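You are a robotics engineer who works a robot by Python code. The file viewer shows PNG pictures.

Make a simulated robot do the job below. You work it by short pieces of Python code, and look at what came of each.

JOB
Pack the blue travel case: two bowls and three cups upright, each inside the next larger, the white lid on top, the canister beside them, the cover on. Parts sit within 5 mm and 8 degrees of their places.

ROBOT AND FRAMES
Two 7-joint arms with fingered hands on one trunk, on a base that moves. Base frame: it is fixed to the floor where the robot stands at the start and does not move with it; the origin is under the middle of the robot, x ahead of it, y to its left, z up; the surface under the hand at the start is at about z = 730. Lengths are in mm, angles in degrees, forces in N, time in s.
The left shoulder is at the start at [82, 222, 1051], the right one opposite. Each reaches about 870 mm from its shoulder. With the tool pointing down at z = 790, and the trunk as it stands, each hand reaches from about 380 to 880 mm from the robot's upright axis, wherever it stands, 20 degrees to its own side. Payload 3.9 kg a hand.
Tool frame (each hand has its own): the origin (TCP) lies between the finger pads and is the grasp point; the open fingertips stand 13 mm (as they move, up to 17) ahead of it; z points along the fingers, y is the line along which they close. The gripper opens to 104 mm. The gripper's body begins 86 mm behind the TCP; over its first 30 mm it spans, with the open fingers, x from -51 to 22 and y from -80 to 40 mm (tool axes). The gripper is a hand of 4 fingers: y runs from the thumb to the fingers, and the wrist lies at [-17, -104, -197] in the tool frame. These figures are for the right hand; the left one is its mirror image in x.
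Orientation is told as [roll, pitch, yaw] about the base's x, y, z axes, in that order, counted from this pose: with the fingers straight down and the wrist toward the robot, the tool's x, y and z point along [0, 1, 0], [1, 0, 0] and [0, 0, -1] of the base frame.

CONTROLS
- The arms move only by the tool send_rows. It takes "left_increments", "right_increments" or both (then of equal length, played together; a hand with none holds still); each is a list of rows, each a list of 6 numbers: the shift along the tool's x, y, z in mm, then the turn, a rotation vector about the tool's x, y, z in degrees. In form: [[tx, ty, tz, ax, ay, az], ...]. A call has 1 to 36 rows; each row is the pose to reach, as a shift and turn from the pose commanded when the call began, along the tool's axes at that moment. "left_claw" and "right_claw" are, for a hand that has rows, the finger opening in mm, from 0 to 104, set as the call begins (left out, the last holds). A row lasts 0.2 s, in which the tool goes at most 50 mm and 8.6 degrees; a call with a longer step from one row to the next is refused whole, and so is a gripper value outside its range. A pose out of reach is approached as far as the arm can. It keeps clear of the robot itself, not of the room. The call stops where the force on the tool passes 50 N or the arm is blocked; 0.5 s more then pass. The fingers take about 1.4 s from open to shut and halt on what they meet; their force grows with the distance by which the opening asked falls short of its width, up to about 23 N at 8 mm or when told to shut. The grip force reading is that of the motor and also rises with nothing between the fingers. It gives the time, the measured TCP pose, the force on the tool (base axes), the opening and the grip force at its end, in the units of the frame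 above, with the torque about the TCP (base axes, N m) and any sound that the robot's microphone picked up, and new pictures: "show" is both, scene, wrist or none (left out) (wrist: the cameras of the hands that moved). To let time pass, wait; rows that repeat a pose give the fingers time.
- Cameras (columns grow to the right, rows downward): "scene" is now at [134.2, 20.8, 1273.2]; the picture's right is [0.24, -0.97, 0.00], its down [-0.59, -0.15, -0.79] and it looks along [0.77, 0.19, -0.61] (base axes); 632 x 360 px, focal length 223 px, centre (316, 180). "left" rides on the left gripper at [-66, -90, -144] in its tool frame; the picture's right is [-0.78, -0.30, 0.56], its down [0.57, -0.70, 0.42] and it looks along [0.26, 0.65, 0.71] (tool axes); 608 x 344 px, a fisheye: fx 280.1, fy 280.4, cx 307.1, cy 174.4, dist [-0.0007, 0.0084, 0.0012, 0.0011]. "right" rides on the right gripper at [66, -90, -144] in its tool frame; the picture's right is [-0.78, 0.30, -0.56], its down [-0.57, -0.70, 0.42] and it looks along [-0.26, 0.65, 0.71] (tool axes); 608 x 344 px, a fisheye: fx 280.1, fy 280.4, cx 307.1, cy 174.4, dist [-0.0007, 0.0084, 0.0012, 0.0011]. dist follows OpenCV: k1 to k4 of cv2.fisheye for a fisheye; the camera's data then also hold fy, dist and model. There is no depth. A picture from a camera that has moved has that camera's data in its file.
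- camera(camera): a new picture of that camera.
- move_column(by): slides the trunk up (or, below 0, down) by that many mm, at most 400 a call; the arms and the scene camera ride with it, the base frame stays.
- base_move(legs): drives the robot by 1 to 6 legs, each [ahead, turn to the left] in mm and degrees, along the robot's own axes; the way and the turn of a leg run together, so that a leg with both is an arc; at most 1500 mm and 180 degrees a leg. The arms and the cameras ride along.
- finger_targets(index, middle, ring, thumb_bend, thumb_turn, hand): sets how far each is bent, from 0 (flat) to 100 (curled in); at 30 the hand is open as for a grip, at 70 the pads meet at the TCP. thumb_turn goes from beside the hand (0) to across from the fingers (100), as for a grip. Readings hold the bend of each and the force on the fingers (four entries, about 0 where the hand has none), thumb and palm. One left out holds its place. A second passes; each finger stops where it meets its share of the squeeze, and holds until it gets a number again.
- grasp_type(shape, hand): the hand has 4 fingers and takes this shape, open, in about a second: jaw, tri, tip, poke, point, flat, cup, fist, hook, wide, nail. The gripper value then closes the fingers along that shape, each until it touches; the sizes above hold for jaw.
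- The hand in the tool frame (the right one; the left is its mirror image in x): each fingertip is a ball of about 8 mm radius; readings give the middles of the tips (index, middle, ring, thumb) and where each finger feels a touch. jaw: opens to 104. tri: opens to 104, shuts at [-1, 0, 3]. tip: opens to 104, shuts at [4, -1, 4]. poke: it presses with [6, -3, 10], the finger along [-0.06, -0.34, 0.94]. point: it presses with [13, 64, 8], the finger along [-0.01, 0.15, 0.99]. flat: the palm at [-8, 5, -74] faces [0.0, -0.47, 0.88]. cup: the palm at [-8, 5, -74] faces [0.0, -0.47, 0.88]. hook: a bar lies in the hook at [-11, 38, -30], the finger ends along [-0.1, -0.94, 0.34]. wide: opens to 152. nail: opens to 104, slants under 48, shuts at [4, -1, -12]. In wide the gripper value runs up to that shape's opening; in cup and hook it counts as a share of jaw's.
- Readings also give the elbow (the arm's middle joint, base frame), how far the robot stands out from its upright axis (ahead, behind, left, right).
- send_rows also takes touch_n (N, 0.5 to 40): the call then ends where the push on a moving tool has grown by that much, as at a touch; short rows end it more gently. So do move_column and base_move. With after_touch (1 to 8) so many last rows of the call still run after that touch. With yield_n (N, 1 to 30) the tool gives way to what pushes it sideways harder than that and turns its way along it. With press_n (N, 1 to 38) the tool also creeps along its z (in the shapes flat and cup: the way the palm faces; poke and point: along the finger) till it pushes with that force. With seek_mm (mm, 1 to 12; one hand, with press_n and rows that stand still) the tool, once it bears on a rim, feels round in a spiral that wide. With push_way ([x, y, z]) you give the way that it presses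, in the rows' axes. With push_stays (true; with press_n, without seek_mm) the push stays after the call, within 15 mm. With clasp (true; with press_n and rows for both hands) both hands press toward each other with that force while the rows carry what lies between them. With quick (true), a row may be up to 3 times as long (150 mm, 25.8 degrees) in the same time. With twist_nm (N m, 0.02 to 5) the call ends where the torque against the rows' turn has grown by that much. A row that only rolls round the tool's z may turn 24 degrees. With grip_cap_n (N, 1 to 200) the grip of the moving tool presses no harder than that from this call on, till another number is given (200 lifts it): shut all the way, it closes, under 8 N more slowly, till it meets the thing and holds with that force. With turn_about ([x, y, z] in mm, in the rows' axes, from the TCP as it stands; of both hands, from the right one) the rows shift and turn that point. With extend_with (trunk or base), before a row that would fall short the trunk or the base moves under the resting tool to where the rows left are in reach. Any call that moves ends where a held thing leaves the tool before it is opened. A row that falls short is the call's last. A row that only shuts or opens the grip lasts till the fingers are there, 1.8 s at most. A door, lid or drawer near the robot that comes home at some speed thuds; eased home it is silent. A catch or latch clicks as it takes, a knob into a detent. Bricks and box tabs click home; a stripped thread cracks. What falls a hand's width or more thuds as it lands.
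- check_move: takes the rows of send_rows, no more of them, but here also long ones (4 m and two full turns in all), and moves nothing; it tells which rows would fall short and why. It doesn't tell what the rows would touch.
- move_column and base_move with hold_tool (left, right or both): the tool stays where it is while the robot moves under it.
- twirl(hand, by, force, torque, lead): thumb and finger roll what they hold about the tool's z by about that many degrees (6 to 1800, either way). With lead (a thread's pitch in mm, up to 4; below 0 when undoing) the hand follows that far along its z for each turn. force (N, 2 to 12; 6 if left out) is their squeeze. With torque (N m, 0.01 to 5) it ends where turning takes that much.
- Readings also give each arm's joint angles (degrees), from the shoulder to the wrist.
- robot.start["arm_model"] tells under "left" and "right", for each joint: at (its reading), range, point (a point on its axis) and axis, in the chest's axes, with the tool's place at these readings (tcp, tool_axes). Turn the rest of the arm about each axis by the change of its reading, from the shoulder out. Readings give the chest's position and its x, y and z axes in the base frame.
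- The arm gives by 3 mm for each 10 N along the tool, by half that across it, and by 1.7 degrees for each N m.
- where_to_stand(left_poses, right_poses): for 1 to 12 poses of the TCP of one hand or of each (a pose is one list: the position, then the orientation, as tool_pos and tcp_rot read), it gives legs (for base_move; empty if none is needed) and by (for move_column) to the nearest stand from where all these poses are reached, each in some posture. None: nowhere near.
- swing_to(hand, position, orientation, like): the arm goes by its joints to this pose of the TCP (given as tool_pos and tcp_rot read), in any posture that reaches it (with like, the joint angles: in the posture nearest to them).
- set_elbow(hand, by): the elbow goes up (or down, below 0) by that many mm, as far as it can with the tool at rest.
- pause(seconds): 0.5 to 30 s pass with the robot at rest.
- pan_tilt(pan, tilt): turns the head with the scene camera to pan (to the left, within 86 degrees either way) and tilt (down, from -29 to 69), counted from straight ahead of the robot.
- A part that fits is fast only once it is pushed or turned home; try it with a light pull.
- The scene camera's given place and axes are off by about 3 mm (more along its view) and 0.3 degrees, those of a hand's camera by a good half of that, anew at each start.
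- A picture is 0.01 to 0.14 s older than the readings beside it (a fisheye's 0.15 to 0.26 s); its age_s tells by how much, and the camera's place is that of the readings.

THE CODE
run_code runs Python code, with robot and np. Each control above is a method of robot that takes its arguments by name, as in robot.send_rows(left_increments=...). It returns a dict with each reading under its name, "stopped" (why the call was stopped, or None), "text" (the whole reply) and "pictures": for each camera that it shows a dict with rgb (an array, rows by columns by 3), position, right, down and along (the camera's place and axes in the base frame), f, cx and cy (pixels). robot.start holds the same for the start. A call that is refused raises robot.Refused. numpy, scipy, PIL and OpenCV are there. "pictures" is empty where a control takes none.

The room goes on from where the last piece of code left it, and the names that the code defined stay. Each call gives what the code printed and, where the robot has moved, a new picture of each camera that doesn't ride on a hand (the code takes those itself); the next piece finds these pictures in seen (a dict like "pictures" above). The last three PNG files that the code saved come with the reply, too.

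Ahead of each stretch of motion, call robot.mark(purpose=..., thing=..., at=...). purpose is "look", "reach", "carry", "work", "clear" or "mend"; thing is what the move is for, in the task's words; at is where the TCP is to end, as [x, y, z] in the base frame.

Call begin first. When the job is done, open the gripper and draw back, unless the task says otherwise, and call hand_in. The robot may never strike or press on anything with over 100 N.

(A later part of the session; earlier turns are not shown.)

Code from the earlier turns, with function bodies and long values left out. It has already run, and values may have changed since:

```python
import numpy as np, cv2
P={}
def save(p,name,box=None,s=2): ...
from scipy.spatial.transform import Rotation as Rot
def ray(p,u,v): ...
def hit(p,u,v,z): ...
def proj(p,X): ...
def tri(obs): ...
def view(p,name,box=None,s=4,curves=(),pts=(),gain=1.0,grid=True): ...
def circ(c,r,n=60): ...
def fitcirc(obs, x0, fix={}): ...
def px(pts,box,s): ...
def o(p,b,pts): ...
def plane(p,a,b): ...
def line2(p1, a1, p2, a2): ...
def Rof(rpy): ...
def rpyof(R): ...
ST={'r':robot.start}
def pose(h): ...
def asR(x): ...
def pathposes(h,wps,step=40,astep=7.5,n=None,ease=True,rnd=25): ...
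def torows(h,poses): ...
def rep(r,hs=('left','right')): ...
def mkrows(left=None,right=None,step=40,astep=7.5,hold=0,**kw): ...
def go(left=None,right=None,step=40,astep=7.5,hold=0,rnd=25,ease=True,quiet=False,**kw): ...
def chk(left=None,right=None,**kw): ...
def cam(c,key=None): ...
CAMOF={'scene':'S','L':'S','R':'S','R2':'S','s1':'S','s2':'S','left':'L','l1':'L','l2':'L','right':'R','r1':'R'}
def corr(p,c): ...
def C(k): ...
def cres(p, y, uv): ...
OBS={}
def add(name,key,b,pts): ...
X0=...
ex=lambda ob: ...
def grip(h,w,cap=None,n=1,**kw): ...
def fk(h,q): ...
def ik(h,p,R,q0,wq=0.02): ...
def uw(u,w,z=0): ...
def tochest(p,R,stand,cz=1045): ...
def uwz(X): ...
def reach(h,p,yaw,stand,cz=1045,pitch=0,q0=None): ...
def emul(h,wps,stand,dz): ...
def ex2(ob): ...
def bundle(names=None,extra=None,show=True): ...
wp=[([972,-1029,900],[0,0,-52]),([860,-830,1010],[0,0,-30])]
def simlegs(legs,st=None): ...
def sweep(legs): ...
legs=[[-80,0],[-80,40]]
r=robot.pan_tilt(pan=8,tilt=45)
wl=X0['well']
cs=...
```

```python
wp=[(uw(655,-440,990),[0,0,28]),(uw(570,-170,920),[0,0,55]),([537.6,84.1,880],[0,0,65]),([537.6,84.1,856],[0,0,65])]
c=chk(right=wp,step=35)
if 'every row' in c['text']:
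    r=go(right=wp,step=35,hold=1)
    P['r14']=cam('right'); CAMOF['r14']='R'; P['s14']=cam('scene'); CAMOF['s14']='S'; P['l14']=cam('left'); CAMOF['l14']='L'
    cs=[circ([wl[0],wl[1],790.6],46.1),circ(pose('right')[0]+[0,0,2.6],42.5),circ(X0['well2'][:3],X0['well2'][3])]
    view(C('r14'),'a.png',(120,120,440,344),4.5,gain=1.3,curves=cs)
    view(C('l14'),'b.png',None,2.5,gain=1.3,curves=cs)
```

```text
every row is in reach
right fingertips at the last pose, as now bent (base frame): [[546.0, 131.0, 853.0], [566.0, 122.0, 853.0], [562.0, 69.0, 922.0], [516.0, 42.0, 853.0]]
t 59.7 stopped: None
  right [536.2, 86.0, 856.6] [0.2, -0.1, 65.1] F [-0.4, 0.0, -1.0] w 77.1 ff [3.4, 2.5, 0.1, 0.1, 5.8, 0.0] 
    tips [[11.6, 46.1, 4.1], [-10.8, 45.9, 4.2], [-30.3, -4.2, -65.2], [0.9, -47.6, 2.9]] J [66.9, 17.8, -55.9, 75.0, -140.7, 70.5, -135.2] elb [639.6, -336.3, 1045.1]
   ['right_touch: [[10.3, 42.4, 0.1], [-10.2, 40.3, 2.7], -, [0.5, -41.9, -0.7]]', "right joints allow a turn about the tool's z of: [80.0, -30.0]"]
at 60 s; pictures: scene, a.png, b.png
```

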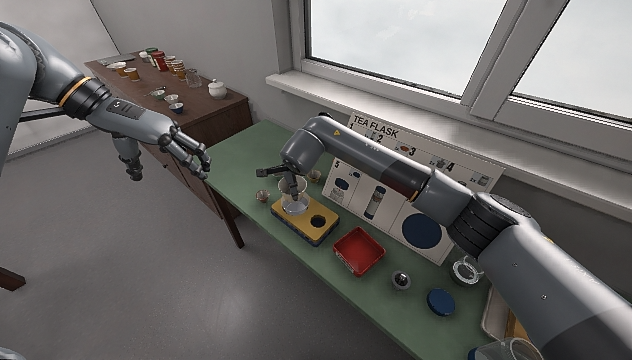

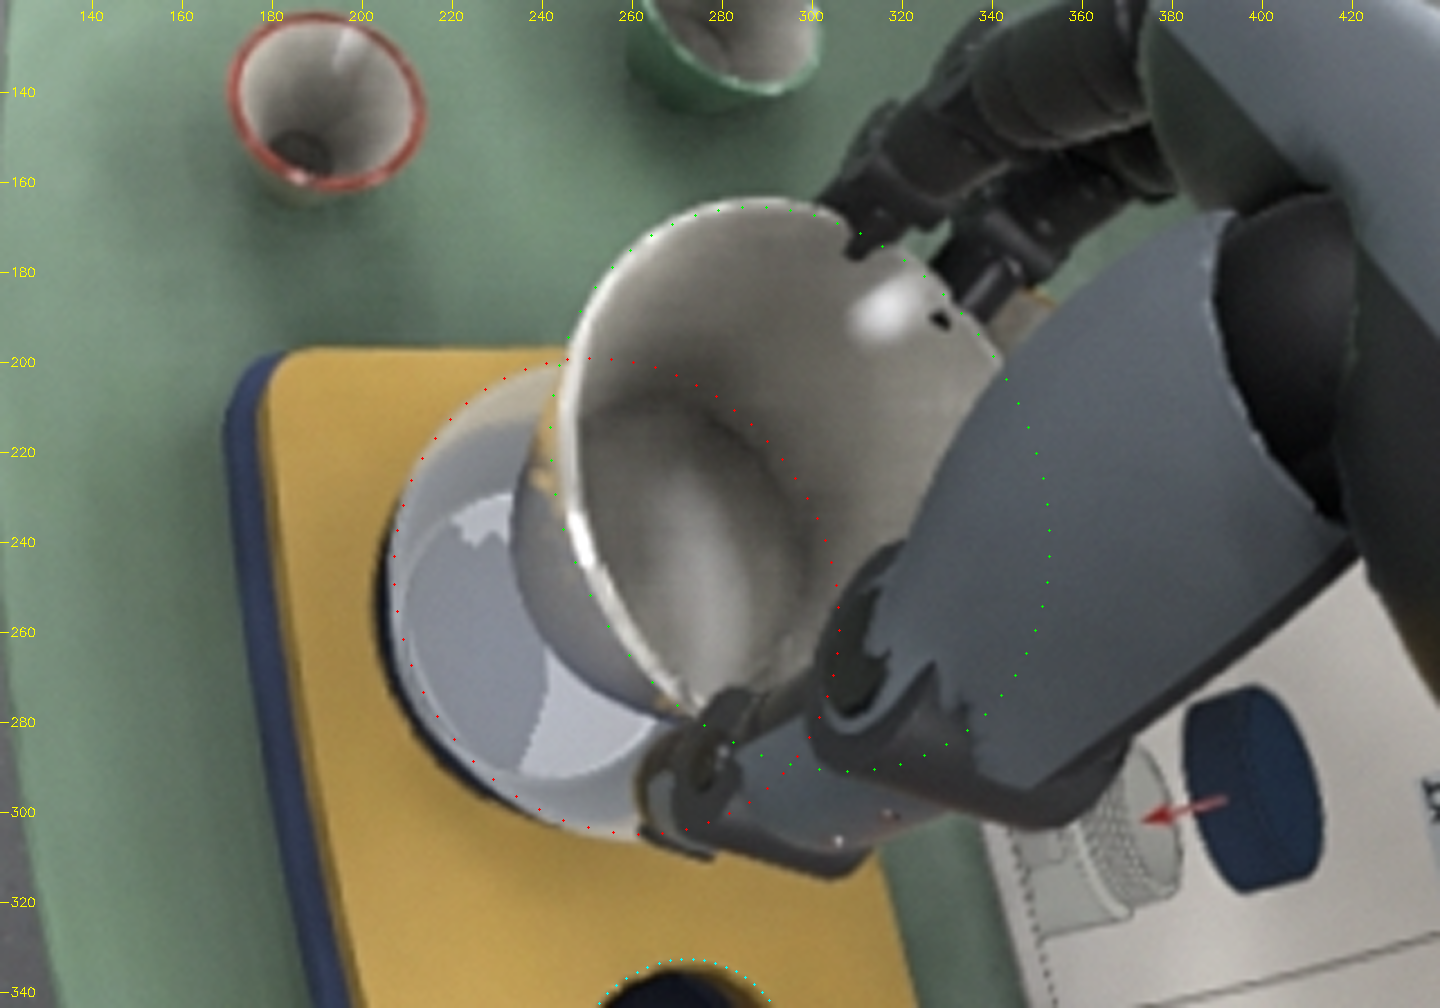

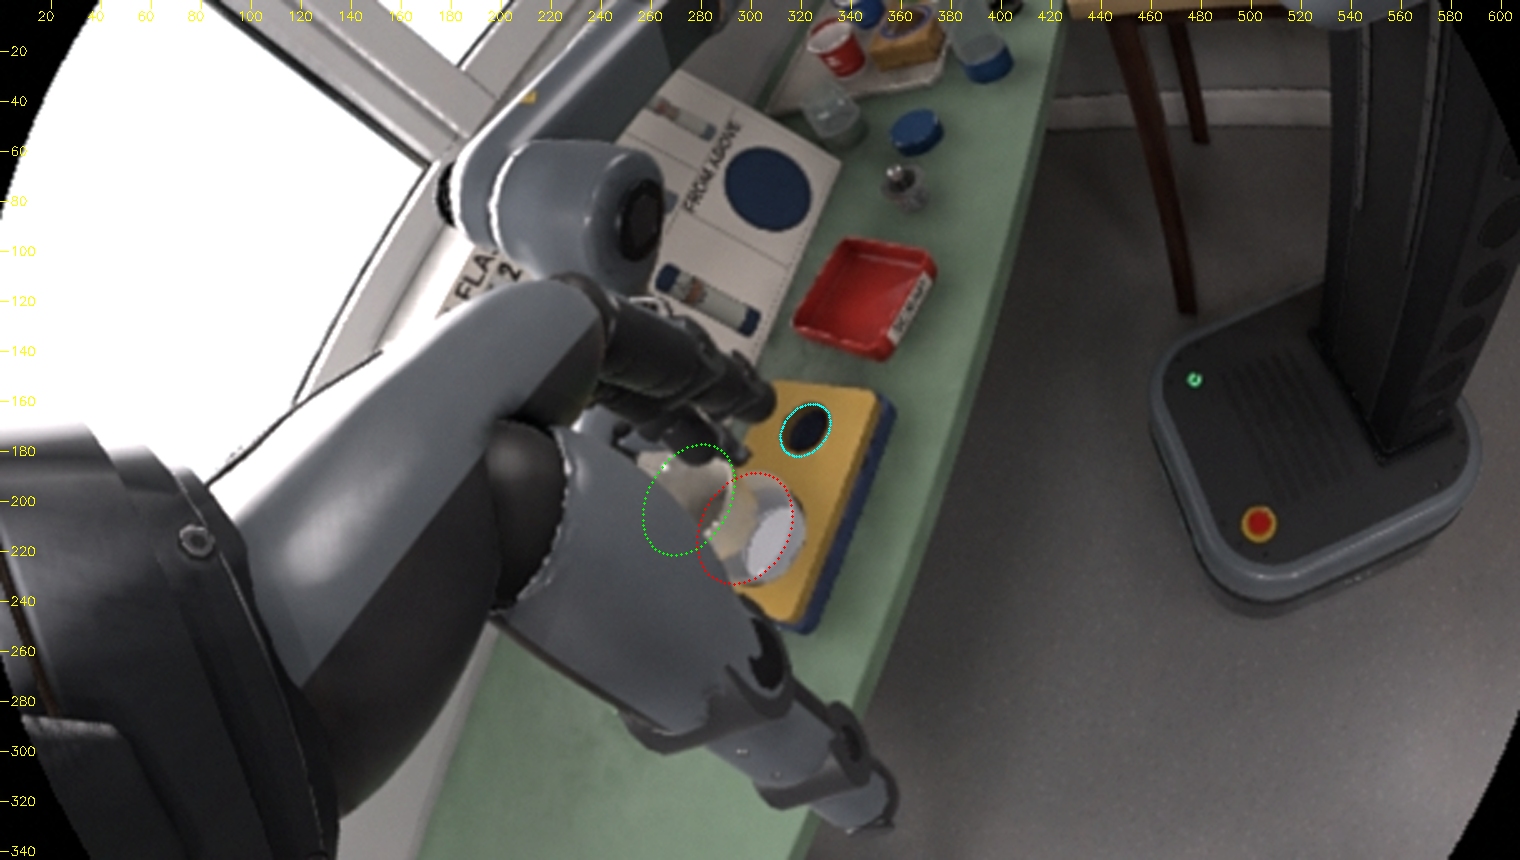

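```python
b8=((120,120),4.5)
c=C('r14')
g,e=fitcirc([(c,px([(540,367),(470,397),(420,453),(395,520),(388,600),(405,690),(460,770),(540,822),(620,841)],*b8))],[537,84,790.6,46.4],fix={2:790.6,3:46.5}); print(g,e)
p0=pose('right')[0]
w_,e=fitcirc([(c,px([(760,198),(690,213),(620,265),(575,345),(558,440),(570,540),(620,640),(680,705),(810,212),(990,340)],*b8))],[537,84,859,42.5],fix={3:42.9}); print(w_,e,w_[:3]-p0)
w2,e=fitcirc([(c,px([(600,402),(660,388),(730,410),(785,470),(812,560),(800,640)],*b8))],[537,84,859,42.5],fix={2:w_[2]-48,3:26.9}); print(w2,e,w2[:3]-p0)
```

```text
[536.5  82.6 790.6  46.5] 0.5468631963852427
[536.8  85.5 860.7  42.9] 0.6341145284132135 [ 0.6 -0.5  4.1]
[537.   88.6 812.7  26.9] 0.8526020703421148 [  0.8   2.6 -43.9]
at 60 s; pictures: none, as the robot has not moved
```

```python
r=go(right=[([536.4,82.4,812],[0,0,65])],step=18)
r=go(right=[([536.4,82.6,792],[0,0,65])],step=2.5,touch_n=2.5,ease=False)
P['r15']=cam('right'); CAMOF['r15']='R'; P['s15']=cam('scene'); CAMOF['s15']='S'; P['l15']=cam('left'); CAMOF['l15']='L'
cs=[circ([537,83.3,790.6],46.1),circ(pose('right')[0]+[0,0,3.5],42.5)]
view(C('r15'),'a.png',(160,120,440,344),4.5,gain=1.3,curves=cs)
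view(C('l15'),'b.png',(260,160,350,250),10,gain=1.5)
view(C('s15'),'c.png',(260,165,340,235),12,gain=1.5)
```

```text
t 61.0 stopped: None
  right [536.5, 81.2, 812.3] [0.2, -0.2, 65.1] F [1.2, -0.6, -0.6] w 78.1 ff [3.6, 2.5, 0.1, 0.1, 5.8, 0.1] 
    tips [[11.6, 46.1, 4.1], [-10.8, 45.9, 4.2], [-30.3, -4.2, -65.2], [0.9, -47.6, 2.9]] J [63.1, 16.9, -58.0, 73.5, -143.9, 66.5, -134.3] elb [633.5, -340.3, 1021.3]
   ['right_touch: [[9.9, 40.8, -1.0], [-10.1, 41.0, 3.4], -, [0.8, -41.4, -0.7]]', "right joints allow a turn about the tool's z of: [70.0, -30.0]"]
t 63.0 stopped: stopped in row 8 (right hand): the force on the tool changed by as much as was asked; the commanded pose now lies on the row's line, as far along as the tool got
  right [537.2, 84.0, 798.7] [-0.4, -0.2, 65.0] F [-0.1, -0.8, 0.1] w 78.7 ff [3.9, 5.1, 0.0, 0.0, 7.7, 0.1] 
    tips [[11.6, 46.1, 4.1], [-10.8, 45.9, 4.2], [-30.3, -4.2, -65.2], [0.9, -47.6, 2.9]] J [62.9, 16.0, -59.1, 72.0, -144.7, 65.3, -134.1] elb [631.5, -339.5, 1022.5]
   ['right_touch: [[10.0, 40.8, -0.2], [-9.5, 42.0, 5.0], -, [1.1, -42.0, -0.9]]', "right joints allow a turn about the tool's z of: [70.0, -30.0]", "stopped in row 8 (right hand): the force on the tool changed by as much as was asked; the commanded pose now lies on the row's line, as far along as the tool got"]
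at 63 s; pictures: scene, a.png, b.png, c.png
```

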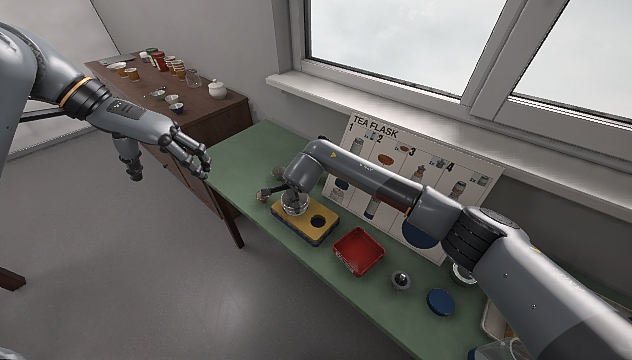

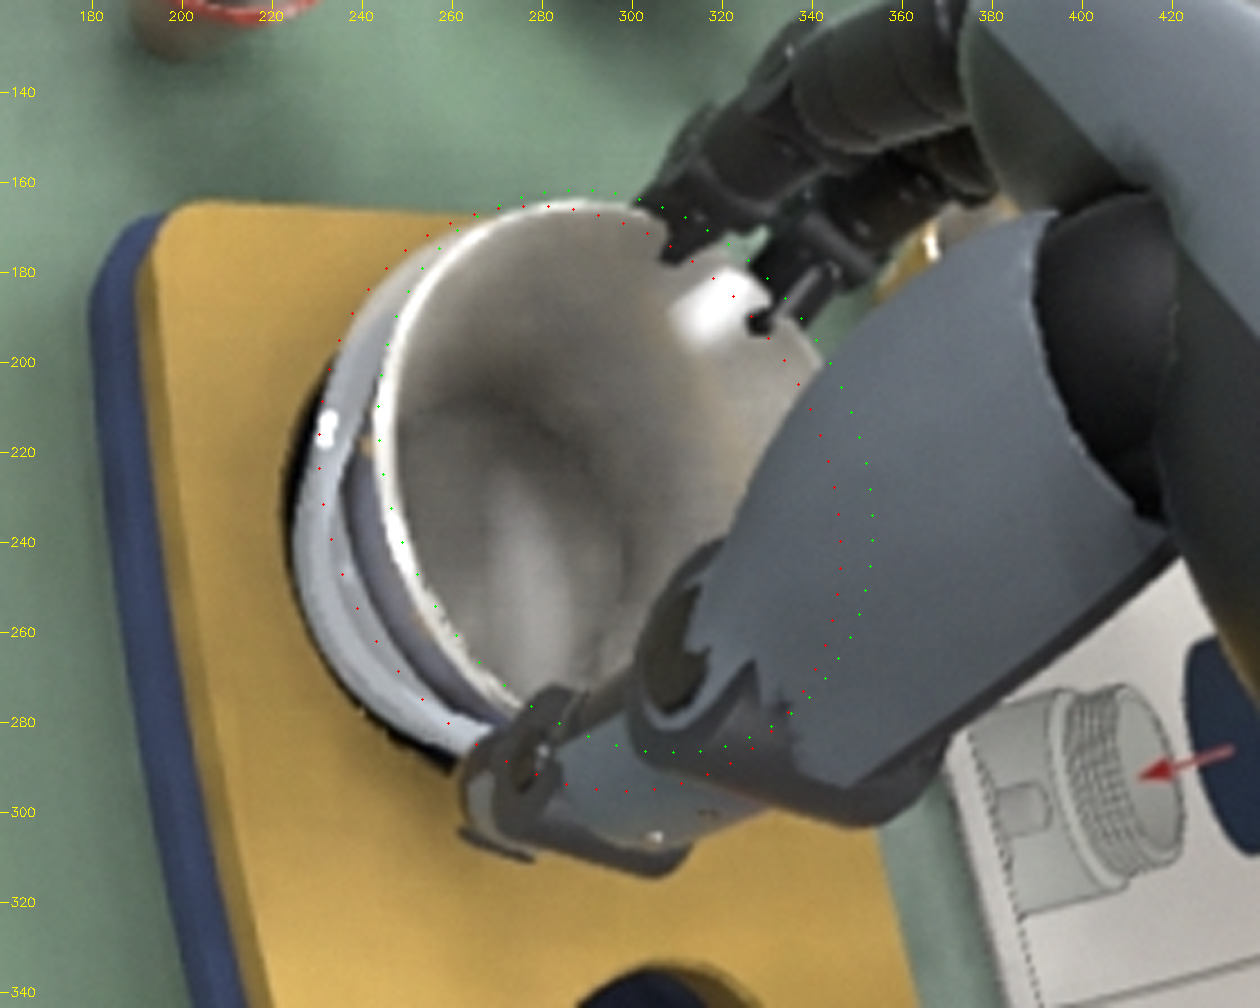

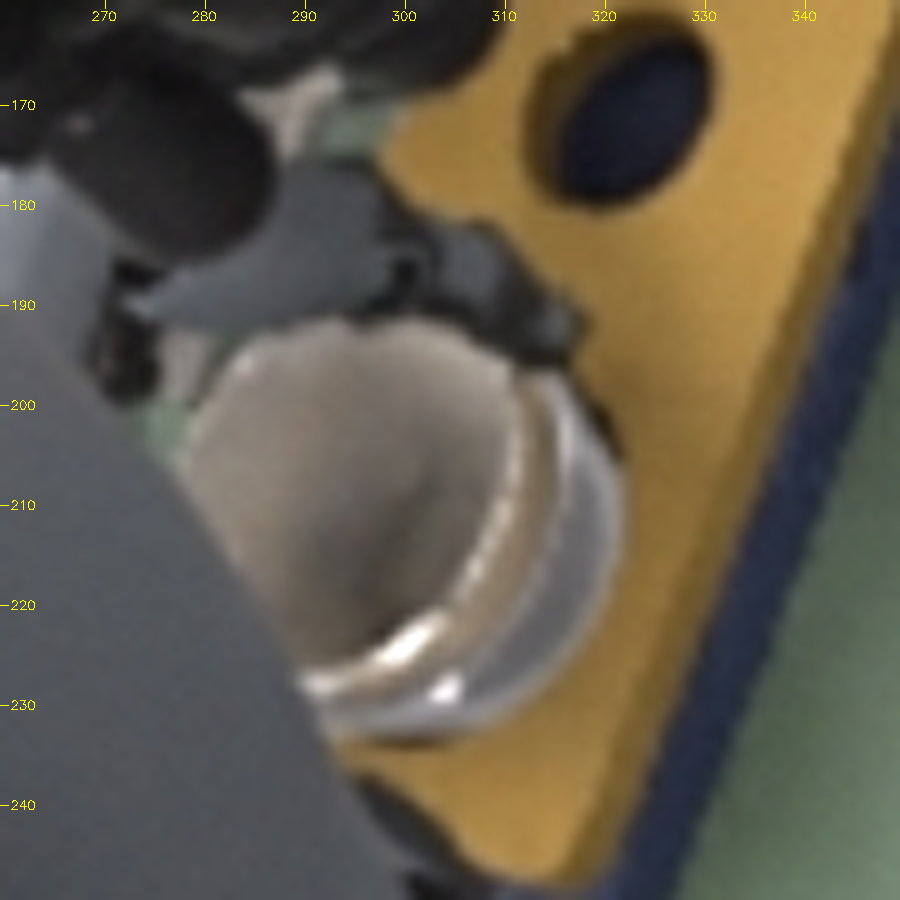

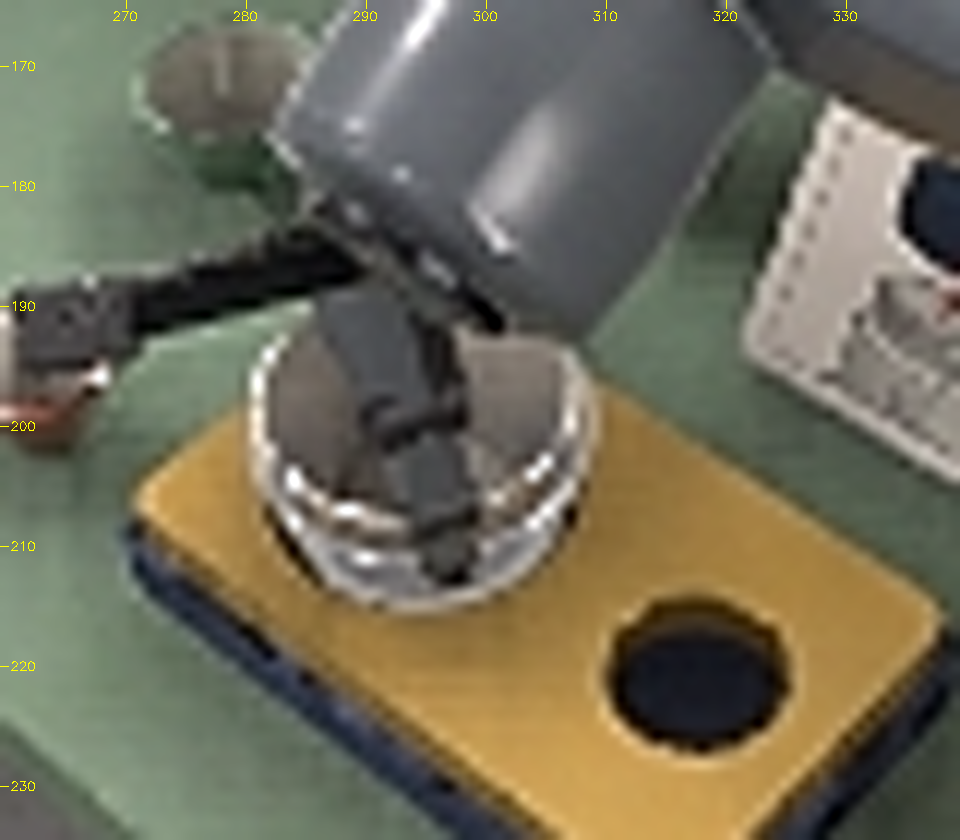

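```python
robot.mark(purpose="clear",thing="white bowl",at=[537,84,850])
p0=pose('right')[0]
r=robot.send_rows(right_increments=[[0,0,-0.5,0,0,0],[0,0,-1,0,0,0],[0,0,-1.5,0,0,0],[0,0,-2,0,0,0]],right_claw=100); ST['r']=r; rep(r,['right'])
P['r16']=cam('right'); CAMOF['r16']='R'
view(C('r16'),'a.png',(160,120,440,344),4.5,gain=1.3,curves=[circ([537,83.3,790.6],46.1),circ([537,83.3,798.5],42.5)])
```

```text
t 68.9 stopped: None
  right [536.5, 82.9, 802.0] [-0.3, 0.4, 64.6] F [-0.3, -0.2, 0.0] w 94.5 ff [0.0, 0.1, 0.0, 0.1, 0.1, 0.1] 
    tips [[12.5, 53.5, 5.1], [-11.2, 57.3, 3.6], [-30.2, -6.5, -53.9], [0.1, -57.2, 2.2]] J [63.2, 15.8, -58.9, 71.7, -144.3, 66.0, -133.9] elb [624.8, -337.2, 1022.0]
   ["right joints allow a turn about the tool's z of: [70.0, -30.0]"]
at 69 s; pictures: scene, a.png
```

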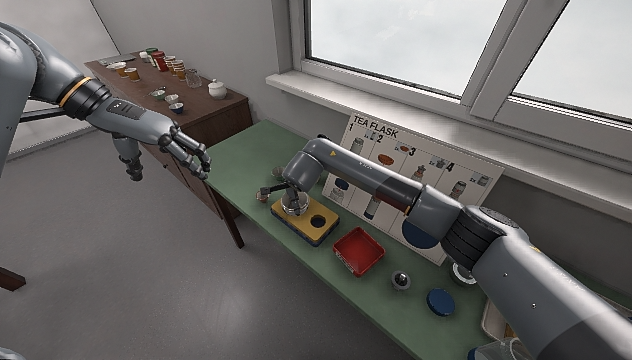

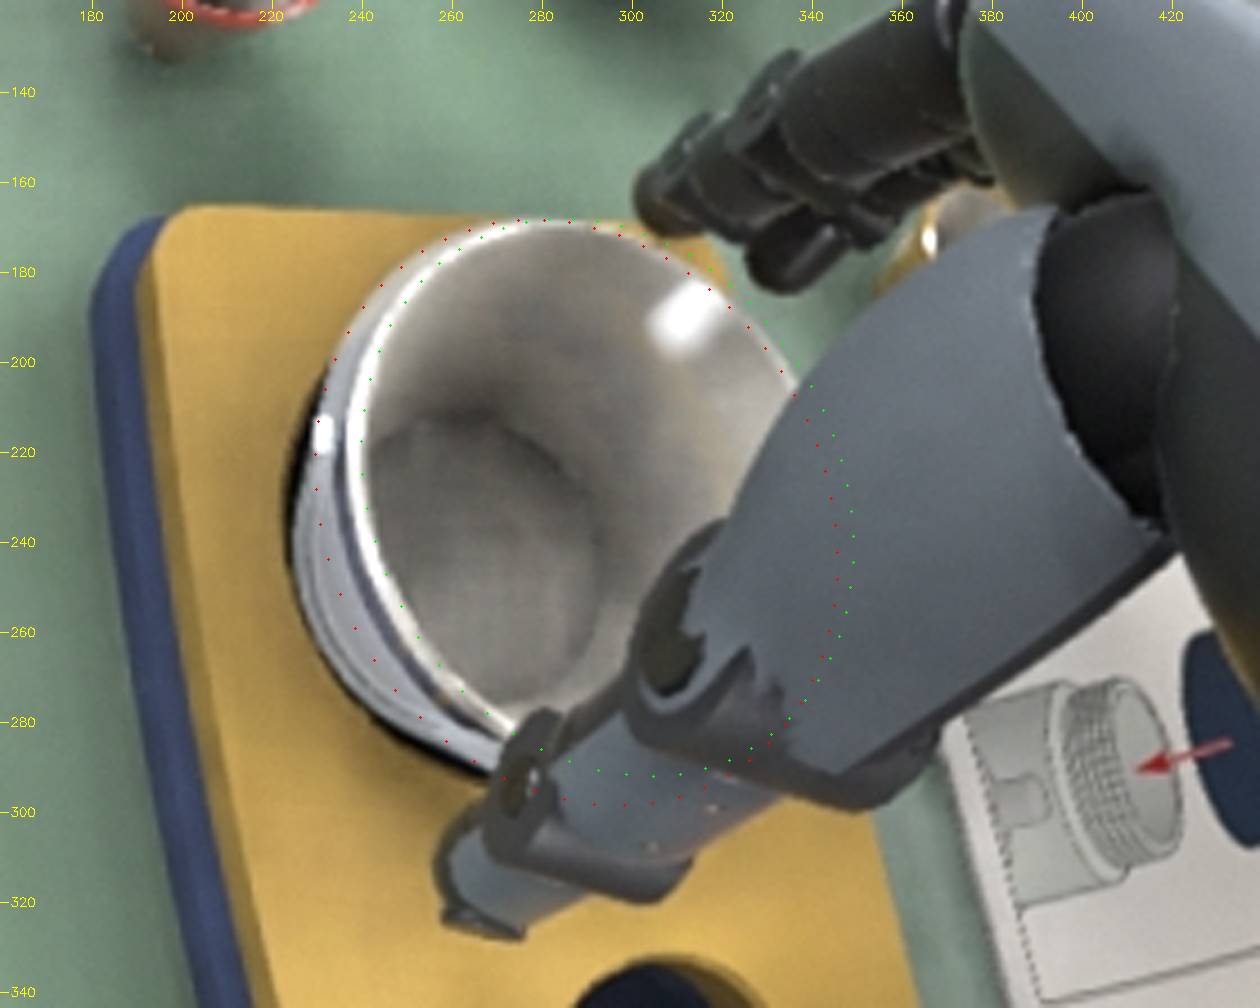

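```python
robot.mark(purpose="reach",thing="green cup",at=[578,257,765])
wr=[([537,83,870],[0,0,65]),(uw(590,-300,950),[0,0,45]),(uw(690,-640,1010),[0,0,5])]
wlf=[([330,170,1040],[0,0,-15]),([540,255,900],[0,0,40]),([578.4,257.4,830],[0,0,50]),([578.4,257.4,805],[0,0,50])]
c=chk(left=wlf,right=wr)
if 'every row' in c['text']:
    r=go(left=wlf,right=wr,hold=1,left_claw=0,grip_cap_n=8)
    P['l17']=cam('left'); CAMOF['l17']='L'; P['s17']=cam('scene'); CAMOF['s17']='S'
    cs=[circ([537,83.3,790.6],46.1),circ([537,83.3,798.5],42.5)]+[circ(X0[k][:3],X0[k][3]) for k in ['green','yellow','red']]
    view(C('l17'),'a.png',(200,100,500,344),4.5,gain=1.3,curves=cs)
    view(C('s17'),'b.png',(240,130,350,235),10,gain=1.3,curves=cs)
```

```text
every row is in reach
left fingertips at the last pose, as now bent (base frame): [[624.0, 295.0, 801.0], [607.0, 310.0, 800.0], [551.0, 272.0, 858.0], [540.0, 212.0, 803.0]]
right fingertips at the last pose, as now bent (base frame): [[874.0, -446.0, 1003.0], [880.0, -469.0, 1004.0], [818.0, -494.0, 1062.0], [764.0, -468.0, 1006.0]]
t 73.3 stopped: None
  left [577.7, 257.6, 804.2] [0.0, 0.1, 50.3] F [-0.6, 0.9, -0.3] w 37.8 ff [0.0, 0.0, 0.1, 0.1, 0.0, 0.0] 
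    tips [[-7.0, 4.2, 3.9], [10.9, 3.7, 3.8], [30.0, -7.4, -54.1], [-0.5, -49.0, 3.4]] J [44.5, 35.3, -38.8, 71.9, 30.3, -62.4, 41.0] elb [187.6, 23.6, 982.6]
  right [821.5, -463.0, 1008.0] [0.4, 0.1, 5.3] F [-0.5, -0.3, 0.7] w 94.5 ff [0.0, 0.0, 0.0, 0.0, 0.0, 0.0] 
    tips [[12.5, 53.5, 5.1], [-10.8, 58.4, 4.1], [-30.2, -6.5, -53.9], [0.1, -57.2, 2.2]] J [49.3, 141.3, -57.6, 126.4, -87.9, 48.6, -122.6] elb [519.0, -745.5, 1312.2]
   ["left joints allow a turn about the tool's z of: [60.0, -70.0]", "right joints allow a turn about the tool's z of: [70.0, -30.0]"]
at 73 s; pictures: scene, a.png, b.png
```

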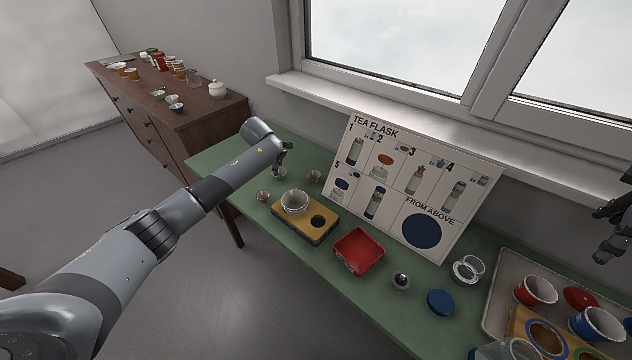

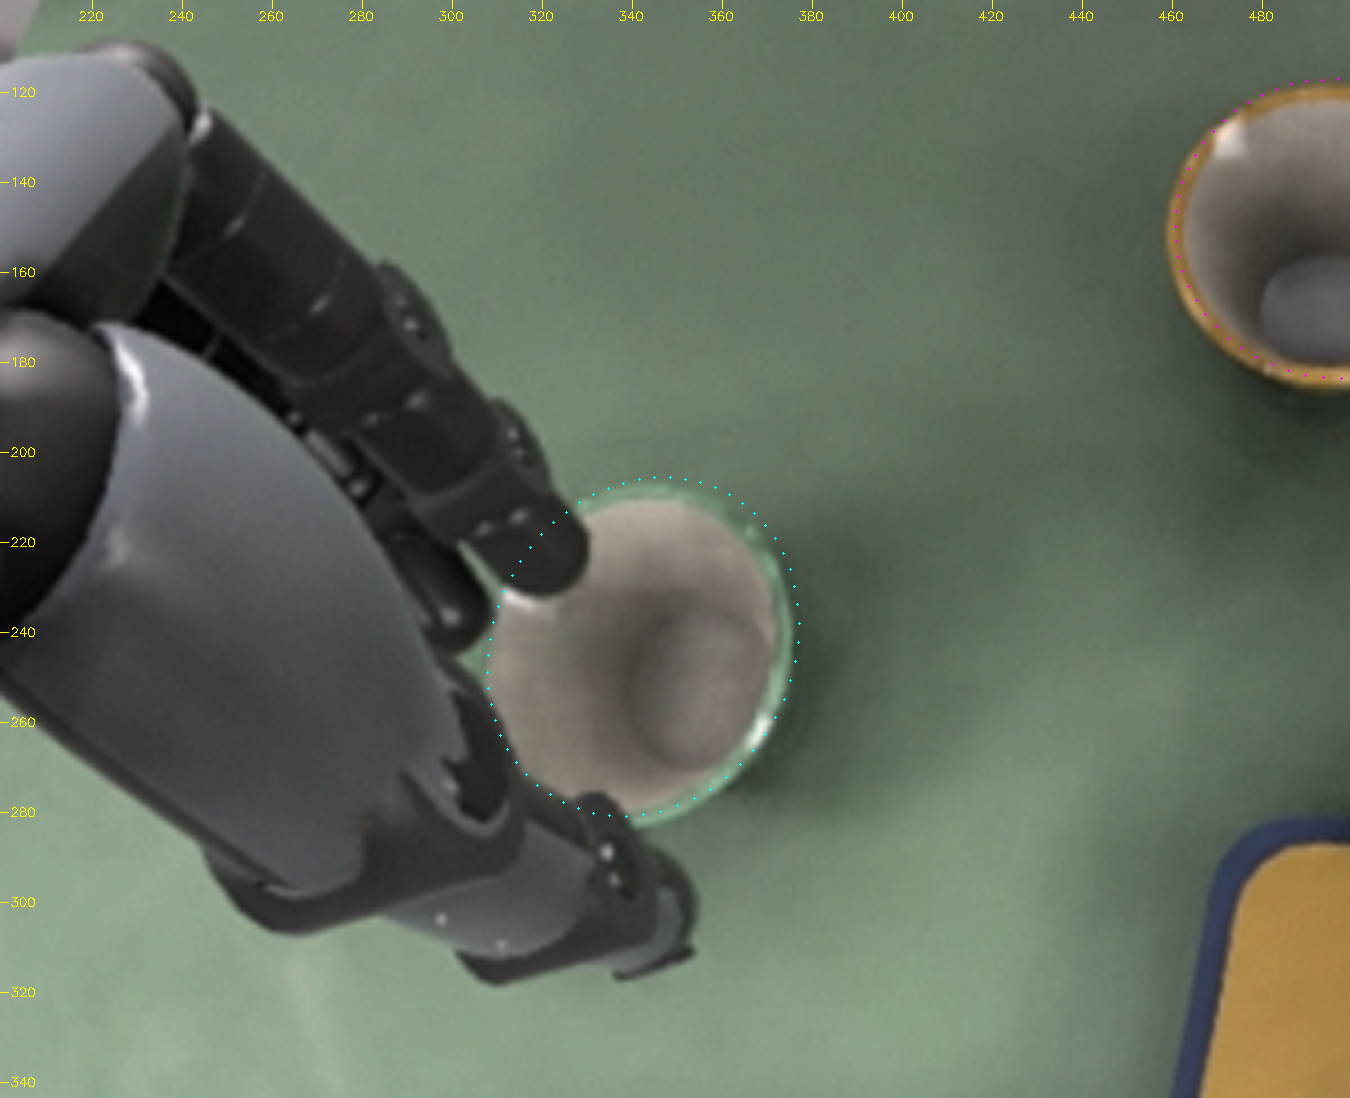

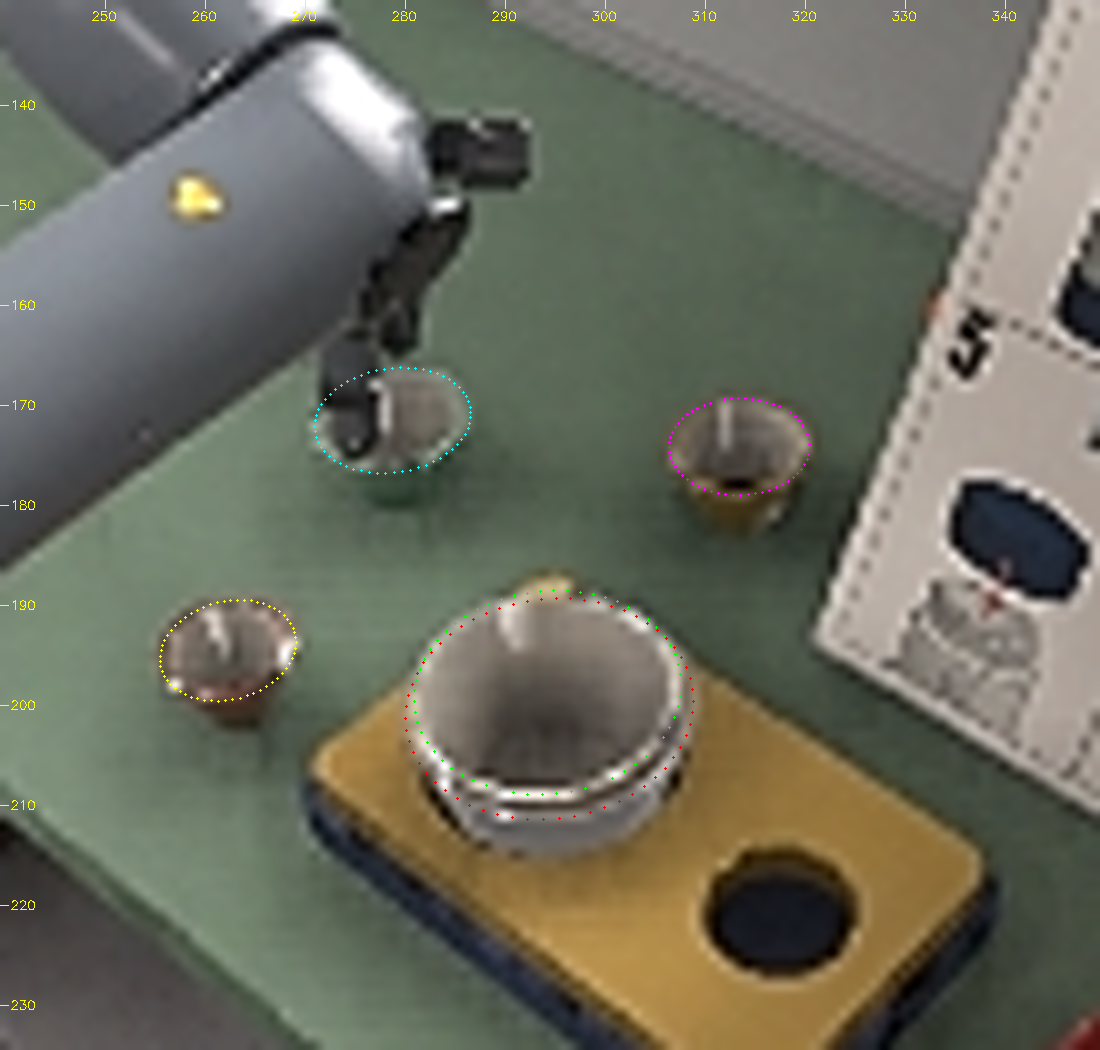

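```python
print(ST['r']['text'])
r=robot.pause(seconds=0.5); ST['r']=r; rep(r,['left']); print(r['left_bend'],r['left_finger_force'])
```

```text
time: 73.3
left_tool_pos: [577.7, 257.6, 804.2]
left_tcp_rot: [0.0, 0.1, 50.3]
left_wrist_force: [-0.6, 0.9, -0.3]
left_ft_torque: [-0.04, -0.03, 0.0]
left_width: 37.8
left_finger_force: 0.0
left_shape: tri
left_bend: [71.0, 71.0, 95.0, 39.0, 99.0]
left_finger forces: [0.0, 0.0, 0.1, 0.1, 0.0, 0.0]
left_fingertips: [[-7.0, 4.2, 3.9], [10.9, 3.7, 3.8], [30.0, -7.4, -54.1], [-0.5, -49.0, 3.4]]
left_joint angles: [44.5, 35.3, -38.8, 71.9, 30.3, -62.4, 41.0]
left_elbow: [187.6, 23.6, 982.6]
right_tool_pos: [821.5, -463.0, 1008.0]
right_tcp_rot: [0.4, 0.1, 5.3]
right_wrist_force: [-0.5, -0.3, 0.7]
right_ft_torque: [-0.05, 0.01, -0.01]
right_width: 94.5
right_finger_force: 0.1
right_shape: tri
right_bend: [34.0, 32.0, 95.0, 34.0, 98.0]
right_finger forces: [0.0, 0.0, 0.0, 0.0, 0.0, 0.0]
right_fingertips: [[12.5, 53.5, 5.1], [-10.8, 58.4, 4.1], [-30.2, -6.5, -53.9], [0.1, -57.2, 2.2]]
right_joint angles: [49.3, 141.3, -57.6, 126.4, -87.9, 48.6, -122.6]
right_elbow: [519.0, -745.5, 1312.2]
left joints allow a turn about the tool's z of: [60.0, -70.0]
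right joints allow a turn about the tool's z of: [70.0, -30.0]
trunk travel left (down, up): [-586.0, 354.0]
robot x, y, heading: [219.4, -430.8, 44.6]
stands out: [784.0, 235.0, 424.0, 516.0]
chest position: [221.1, -430.5, 1133.2]
chest axes: [[0.7088, 0.7054, -0.0001], [-0.7054, 0.7088, 0.0001], [0.0002, 0.0, 1.0]]
head pan, tilt: [8.1, 45.1]
t 75.2 stopped: None
  left [578.0, 257.3, 804.0] [0.0, 0.1, 50.3] F [-0.3, 0.4, 0.0] w 0.0 ff [0.0, 0.1, 0.0, 0.1, 0.0, 0.0] 
    tips [[-7.0, 4.2, 3.9], [10.9, 3.7, 3.8], [30.0, -7.4, -54.1], [-0.7, -9.9, 3.5]] J [44.5, 35.2, -38.9, 71.9, 30.3, -62.4, 41.1] elb [187.6, 23.6, 982.6]
   ['left_mean force: [-0.02, 0.1, 0.02]', 'right_mean force: [0.0, -0.26, -0.22]']
[70.0, 71.0, 95.0, 69.0, 100.0] 0.1
at 75 s; pictures: scene
```

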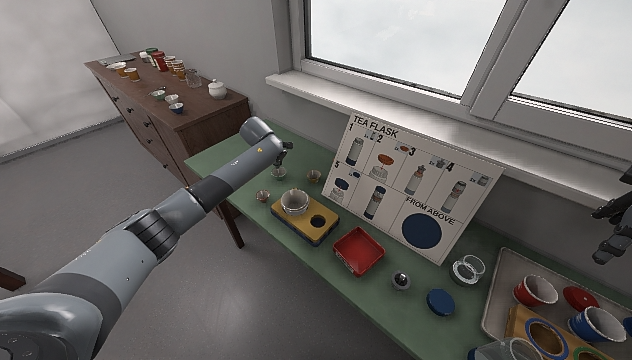

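```python
b9=((200,100),4.5)
add('green','l17',b9,[(590,497),(650,481),(720,502),(775,565),(794,650),(775,730),(720,795),(645,827)])
add('greenin','l17',b9,[(635,700),(655,640),(715,607),(765,635),(745,750),(695,770),(650,748)]); X0['greenin']=[578,257,736,14]
g,e=fitcirc([(C('l17'),OBS['green'][-1][1])],X0['green'],fix={2:764.5,3:30.0}); print(g,e)
g2,e=fitcirc([(C('l17'),OBS['greenin'][-1][1])],X0['greenin'],fix={0:g[0],1:g[1]}); print(g2,e)
def tcp_for(center,yaw,off,z):
    R=Rof([0,0,yaw]); p=np.array([center[0],center[1],0.])-R@np.array([off[0],off[1],0]); p[2]=z; return p
t=tcp_for(g,50,(1,0),763)
r=go(left=[(t+[0,0,14],[0,0,50])],step=20,quiet=True)
r=go(left=[(t,[0,0,50])],step=4,touch_n=3,ease=False)
r=grip('left',20)
P['l18']=cam('left'); CAMOF['l18']='L'
view(C('l18'),'a.png',(220,140,420,320),6,gain=1.3,curves=[circ(g[:3],g[3])])
```

```text
[576.3 257.6 764.5  30. ] 0.707972594651362
[576.3 257.6 733.3  15.4] 0.4206268630179172
t 77.4 stopped: None
  left [576.7, 259.2, 764.2] [0.1, 0.1, 49.8] F [-0.9, -0.5, -0.1] w 0.0 ff [0.0, 0.1, 0.1, 0.0, 0.0, 0.1] 
    tips [[-7.0, 4.2, 3.9], [10.7, 2.0, 3.1], [30.2, -4.1, -63.5], [0.2, -6.1, 2.3]] J [43.1, 33.0, -40.3, 67.1, 28.7, -57.0, 40.6] elb [194.1, 15.4, 972.1]
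   ["left joints allow a turn about the tool's z of: [60.0, -60.0]"]
t 78.8 stopped: None
  left [577.8, 259.3, 768.1] [0.0, -0.6, 50.2] F [0.8, 2.3, 5.0] w 18.3 ff [1.5, 6.2, 0.1, 0.0, 7.8, 0.0] 
    tips [[-8.0, 16.1, 3.8], [11.1, 16.1, 2.8], [31.3, -6.8, -54.0], [0.3, -14.6, 1.6]] J [43.2, 33.0, -40.2, 67.4, 27.8, -57.0, 41.5] elb [194.1, 15.4, 972.1]
   ['left_mean force: [0.05, 0.77, 2.55]', 'left_touch: [[-13.3, 22.0, 6.9], [13.6, 26.4, 4.6], -, [-3.3, -21.7, 6.1]]', 'right_mean force: [0.05, 0.11, -0.17]', "left joints allow a turn about the tool's z of: [60.0, -60.0]"]
   grip 0.0 bend [64.0, 65.0, 95.0, 63.0, 100.0]
at 79 s; pictures: scene, a.png
```

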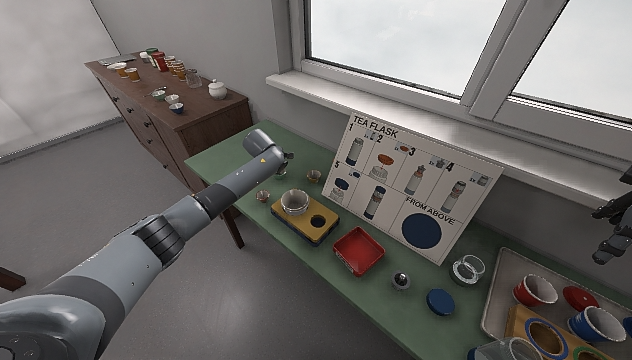

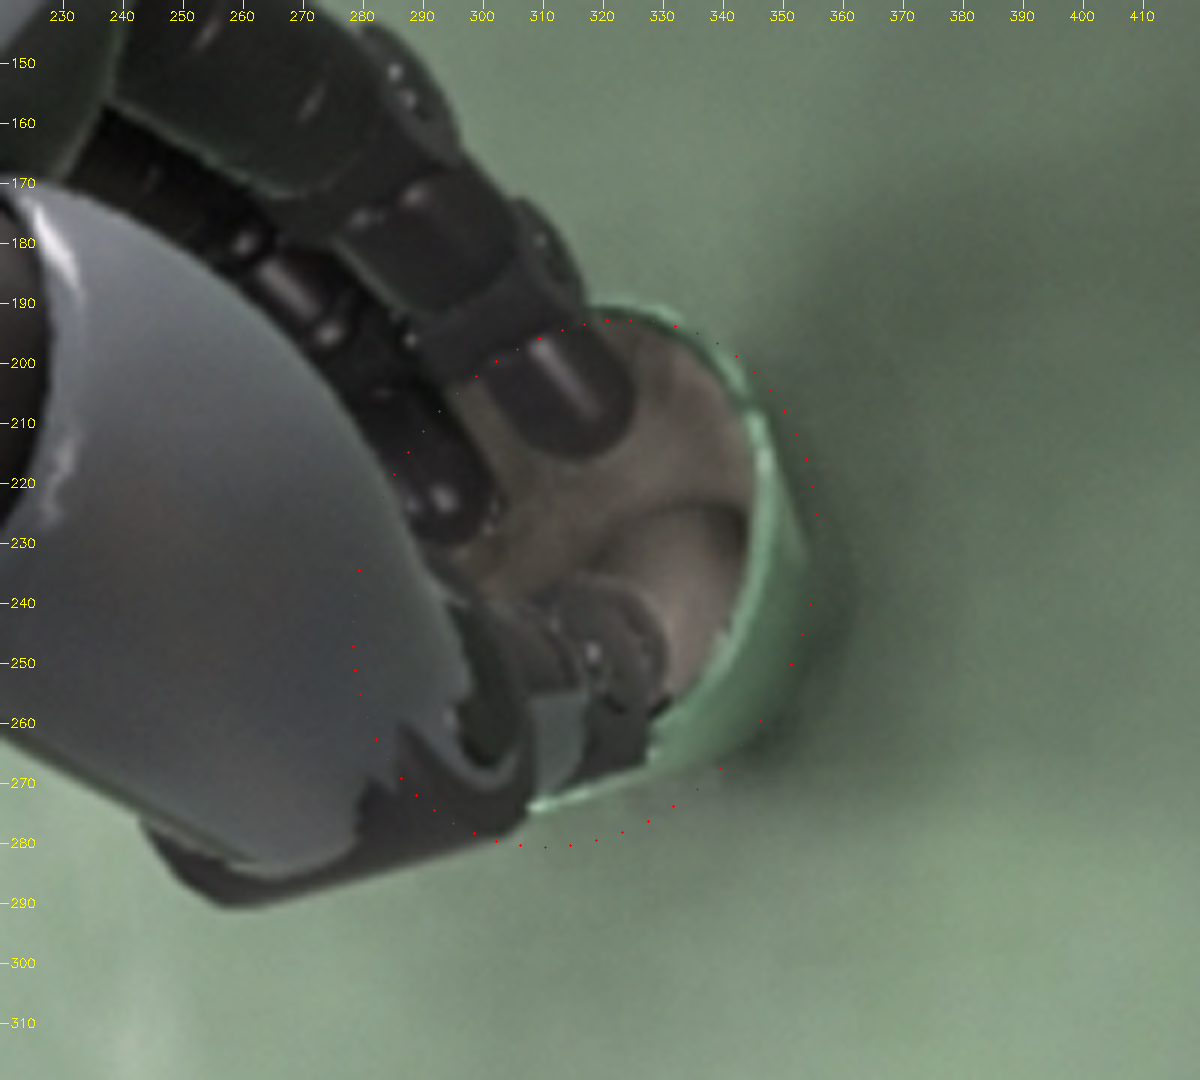

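```python
robot.mark(purpose="carry",thing="green cup",at=[537,83,785])
r=robot.send_rows(left_increments=[[0,0,-2,0,0,0],[0,0,-4,0,0,0],[0,0,-7,0,0,0],[0,0,-10,0,0,0],[0,0,-12,0,0,0]]); ST['r']=r; rep(r,['left'])
P['l19']=cam('left'); CAMOF['l19']='L'
view(C('l19'),'a.png',(220,140,420,320),6,gain=1.3,curves=[circ(g[:3],g[3])])
```

```text
t 80.5 stopped: None
  left [577.7, 258.0, 776.4] [0.0, 0.1, 50.3] F [-0.3, 0.4, 0.1] w 21.8 ff [0.1, 0.0, 0.0, 0.0, 0.3, 0.0] 
    tips [[-8.1, 15.4, 2.8], [11.4, 15.8, 2.6], [29.9, -7.2, -56.2], [-1.2, -14.4, 2.5]] J [43.4, 33.5, -39.6, 68.8, 28.6, -58.8, 41.1] elb [192.5, 19.9, 975.7]
   ["left joints allow a turn about the tool's z of: [60.0, -70.0]"]
at 81 s; pictures: scene, a.png
```

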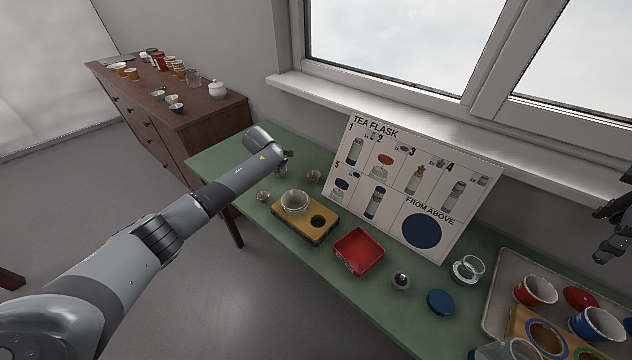

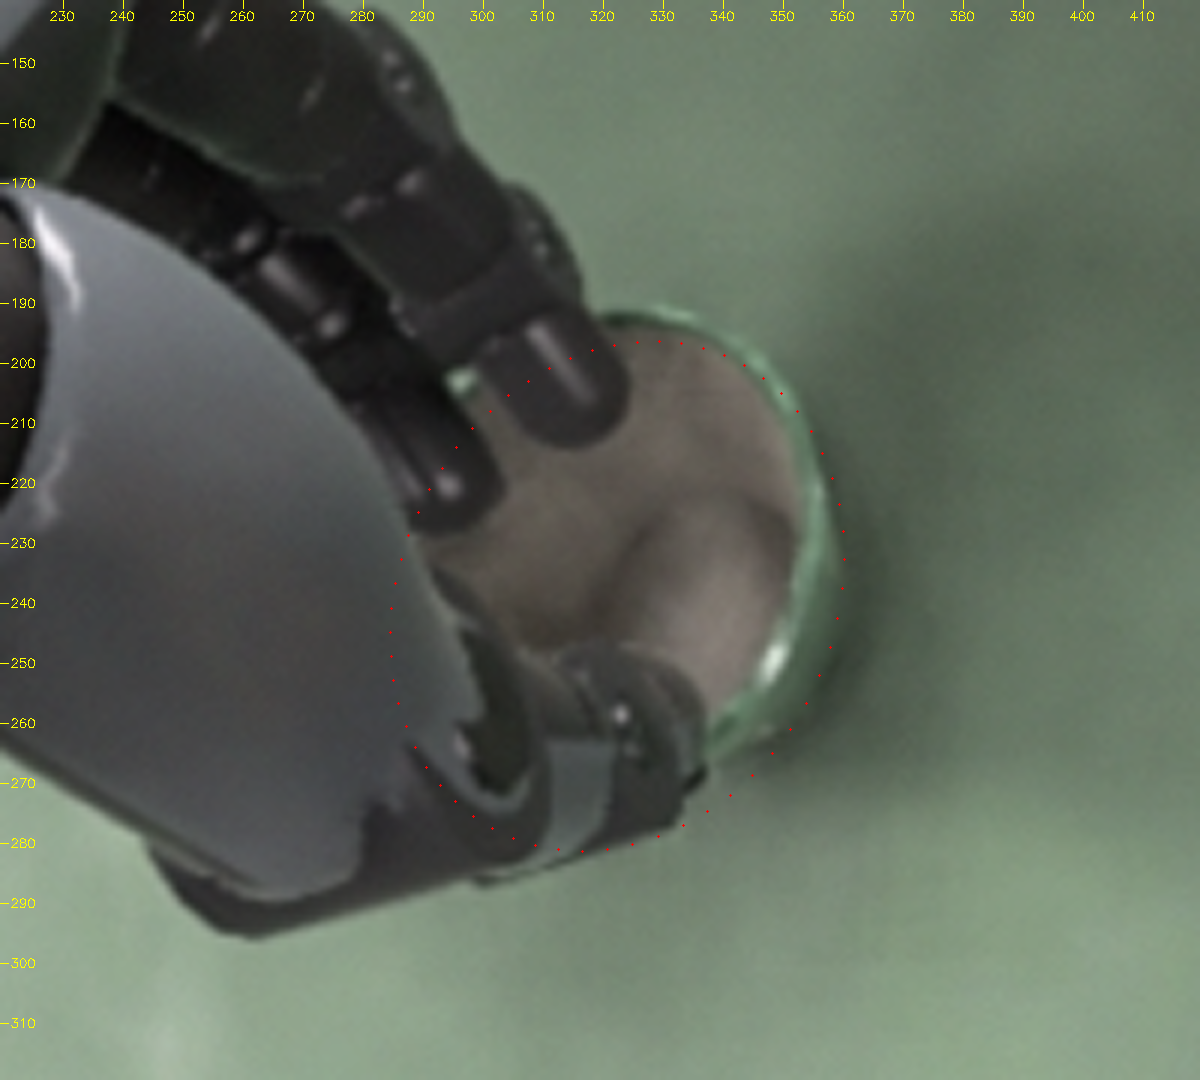

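```python
b10=((220,140),6)
g,e=fitcirc([(C('l19'),px([(600,315),(660,307),(730,333),(790,395),(826,480),(823,570),(790,670),(740,735),(452,375)],*b10))],X0['green'],fix={2:764.5,3:30.0}); print(g,e)
def pinchpose(c,r,zrim,yaw,pitch,depth=5,offx=1.5):
    R=Rof([0,pitch,yaw]); d=np.array([np.cos(np.radians(yaw)),np.sin(np.radians(yaw)),0])
    wall=np.array([c[0],c[1],zrim-depth])+d*(r-1.2-depth*0.4)
    return wall-R@np.array([offx,0,3.2])
t=pinchpose(g,29.7,764.5,50,10); print(t)
robot.mark(purpose="mend",thing="green cup",at=t.round().tolist())
p0=pose('left')[0]
wp=[(p0+[0,0,12],[0,2,50]),(t+[0,0,27],[0,10,50])]
chk(left=wp)
r=go(left=wp,step=14,astep=4,left_claw=26,hold=1)
P['l20']=cam('left'); CAMOF['l20']='L'
view(C('l20'),'a.png',(220,160,420,340),6,gain=1.3,curves=[circ(g[:3],g[3])])
```

```text
[579.7 261.5 764.5  30. ] 1.315980325022762
[598.2 281.3 762.7]
every row is in reach
left fingertips at the last pose, as now bent (base frame): [[612.0, 287.0, 784.0], [597.0, 298.0, 786.0], [576.0, 303.0, 847.0], [589.0, 271.0, 791.0]]
t 82.2 stopped: None
  left [597.3, 282.2, 789.7] [-0.3, 9.8, 49.7] F [-0.6, 0.1, -0.5] w 26.8 ff [0.0, 0.1, 0.0, 0.0, 0.0, 0.1] 
    tips [[-9.1, 21.0, 4.4], [11.1, 21.4, 4.2], [29.5, -7.4, -53.8], [0.4, -21.6, 2.8]] J [59.8, 25.4, -40.8, 41.5, 42.9, -61.3, 26.8] elb [271.2, 17.1, 1029.6]
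   ["left joints allow a turn about the tool's z of: [20.0, -30.0]"]
at 82 s; pictures: scene, a.png
```

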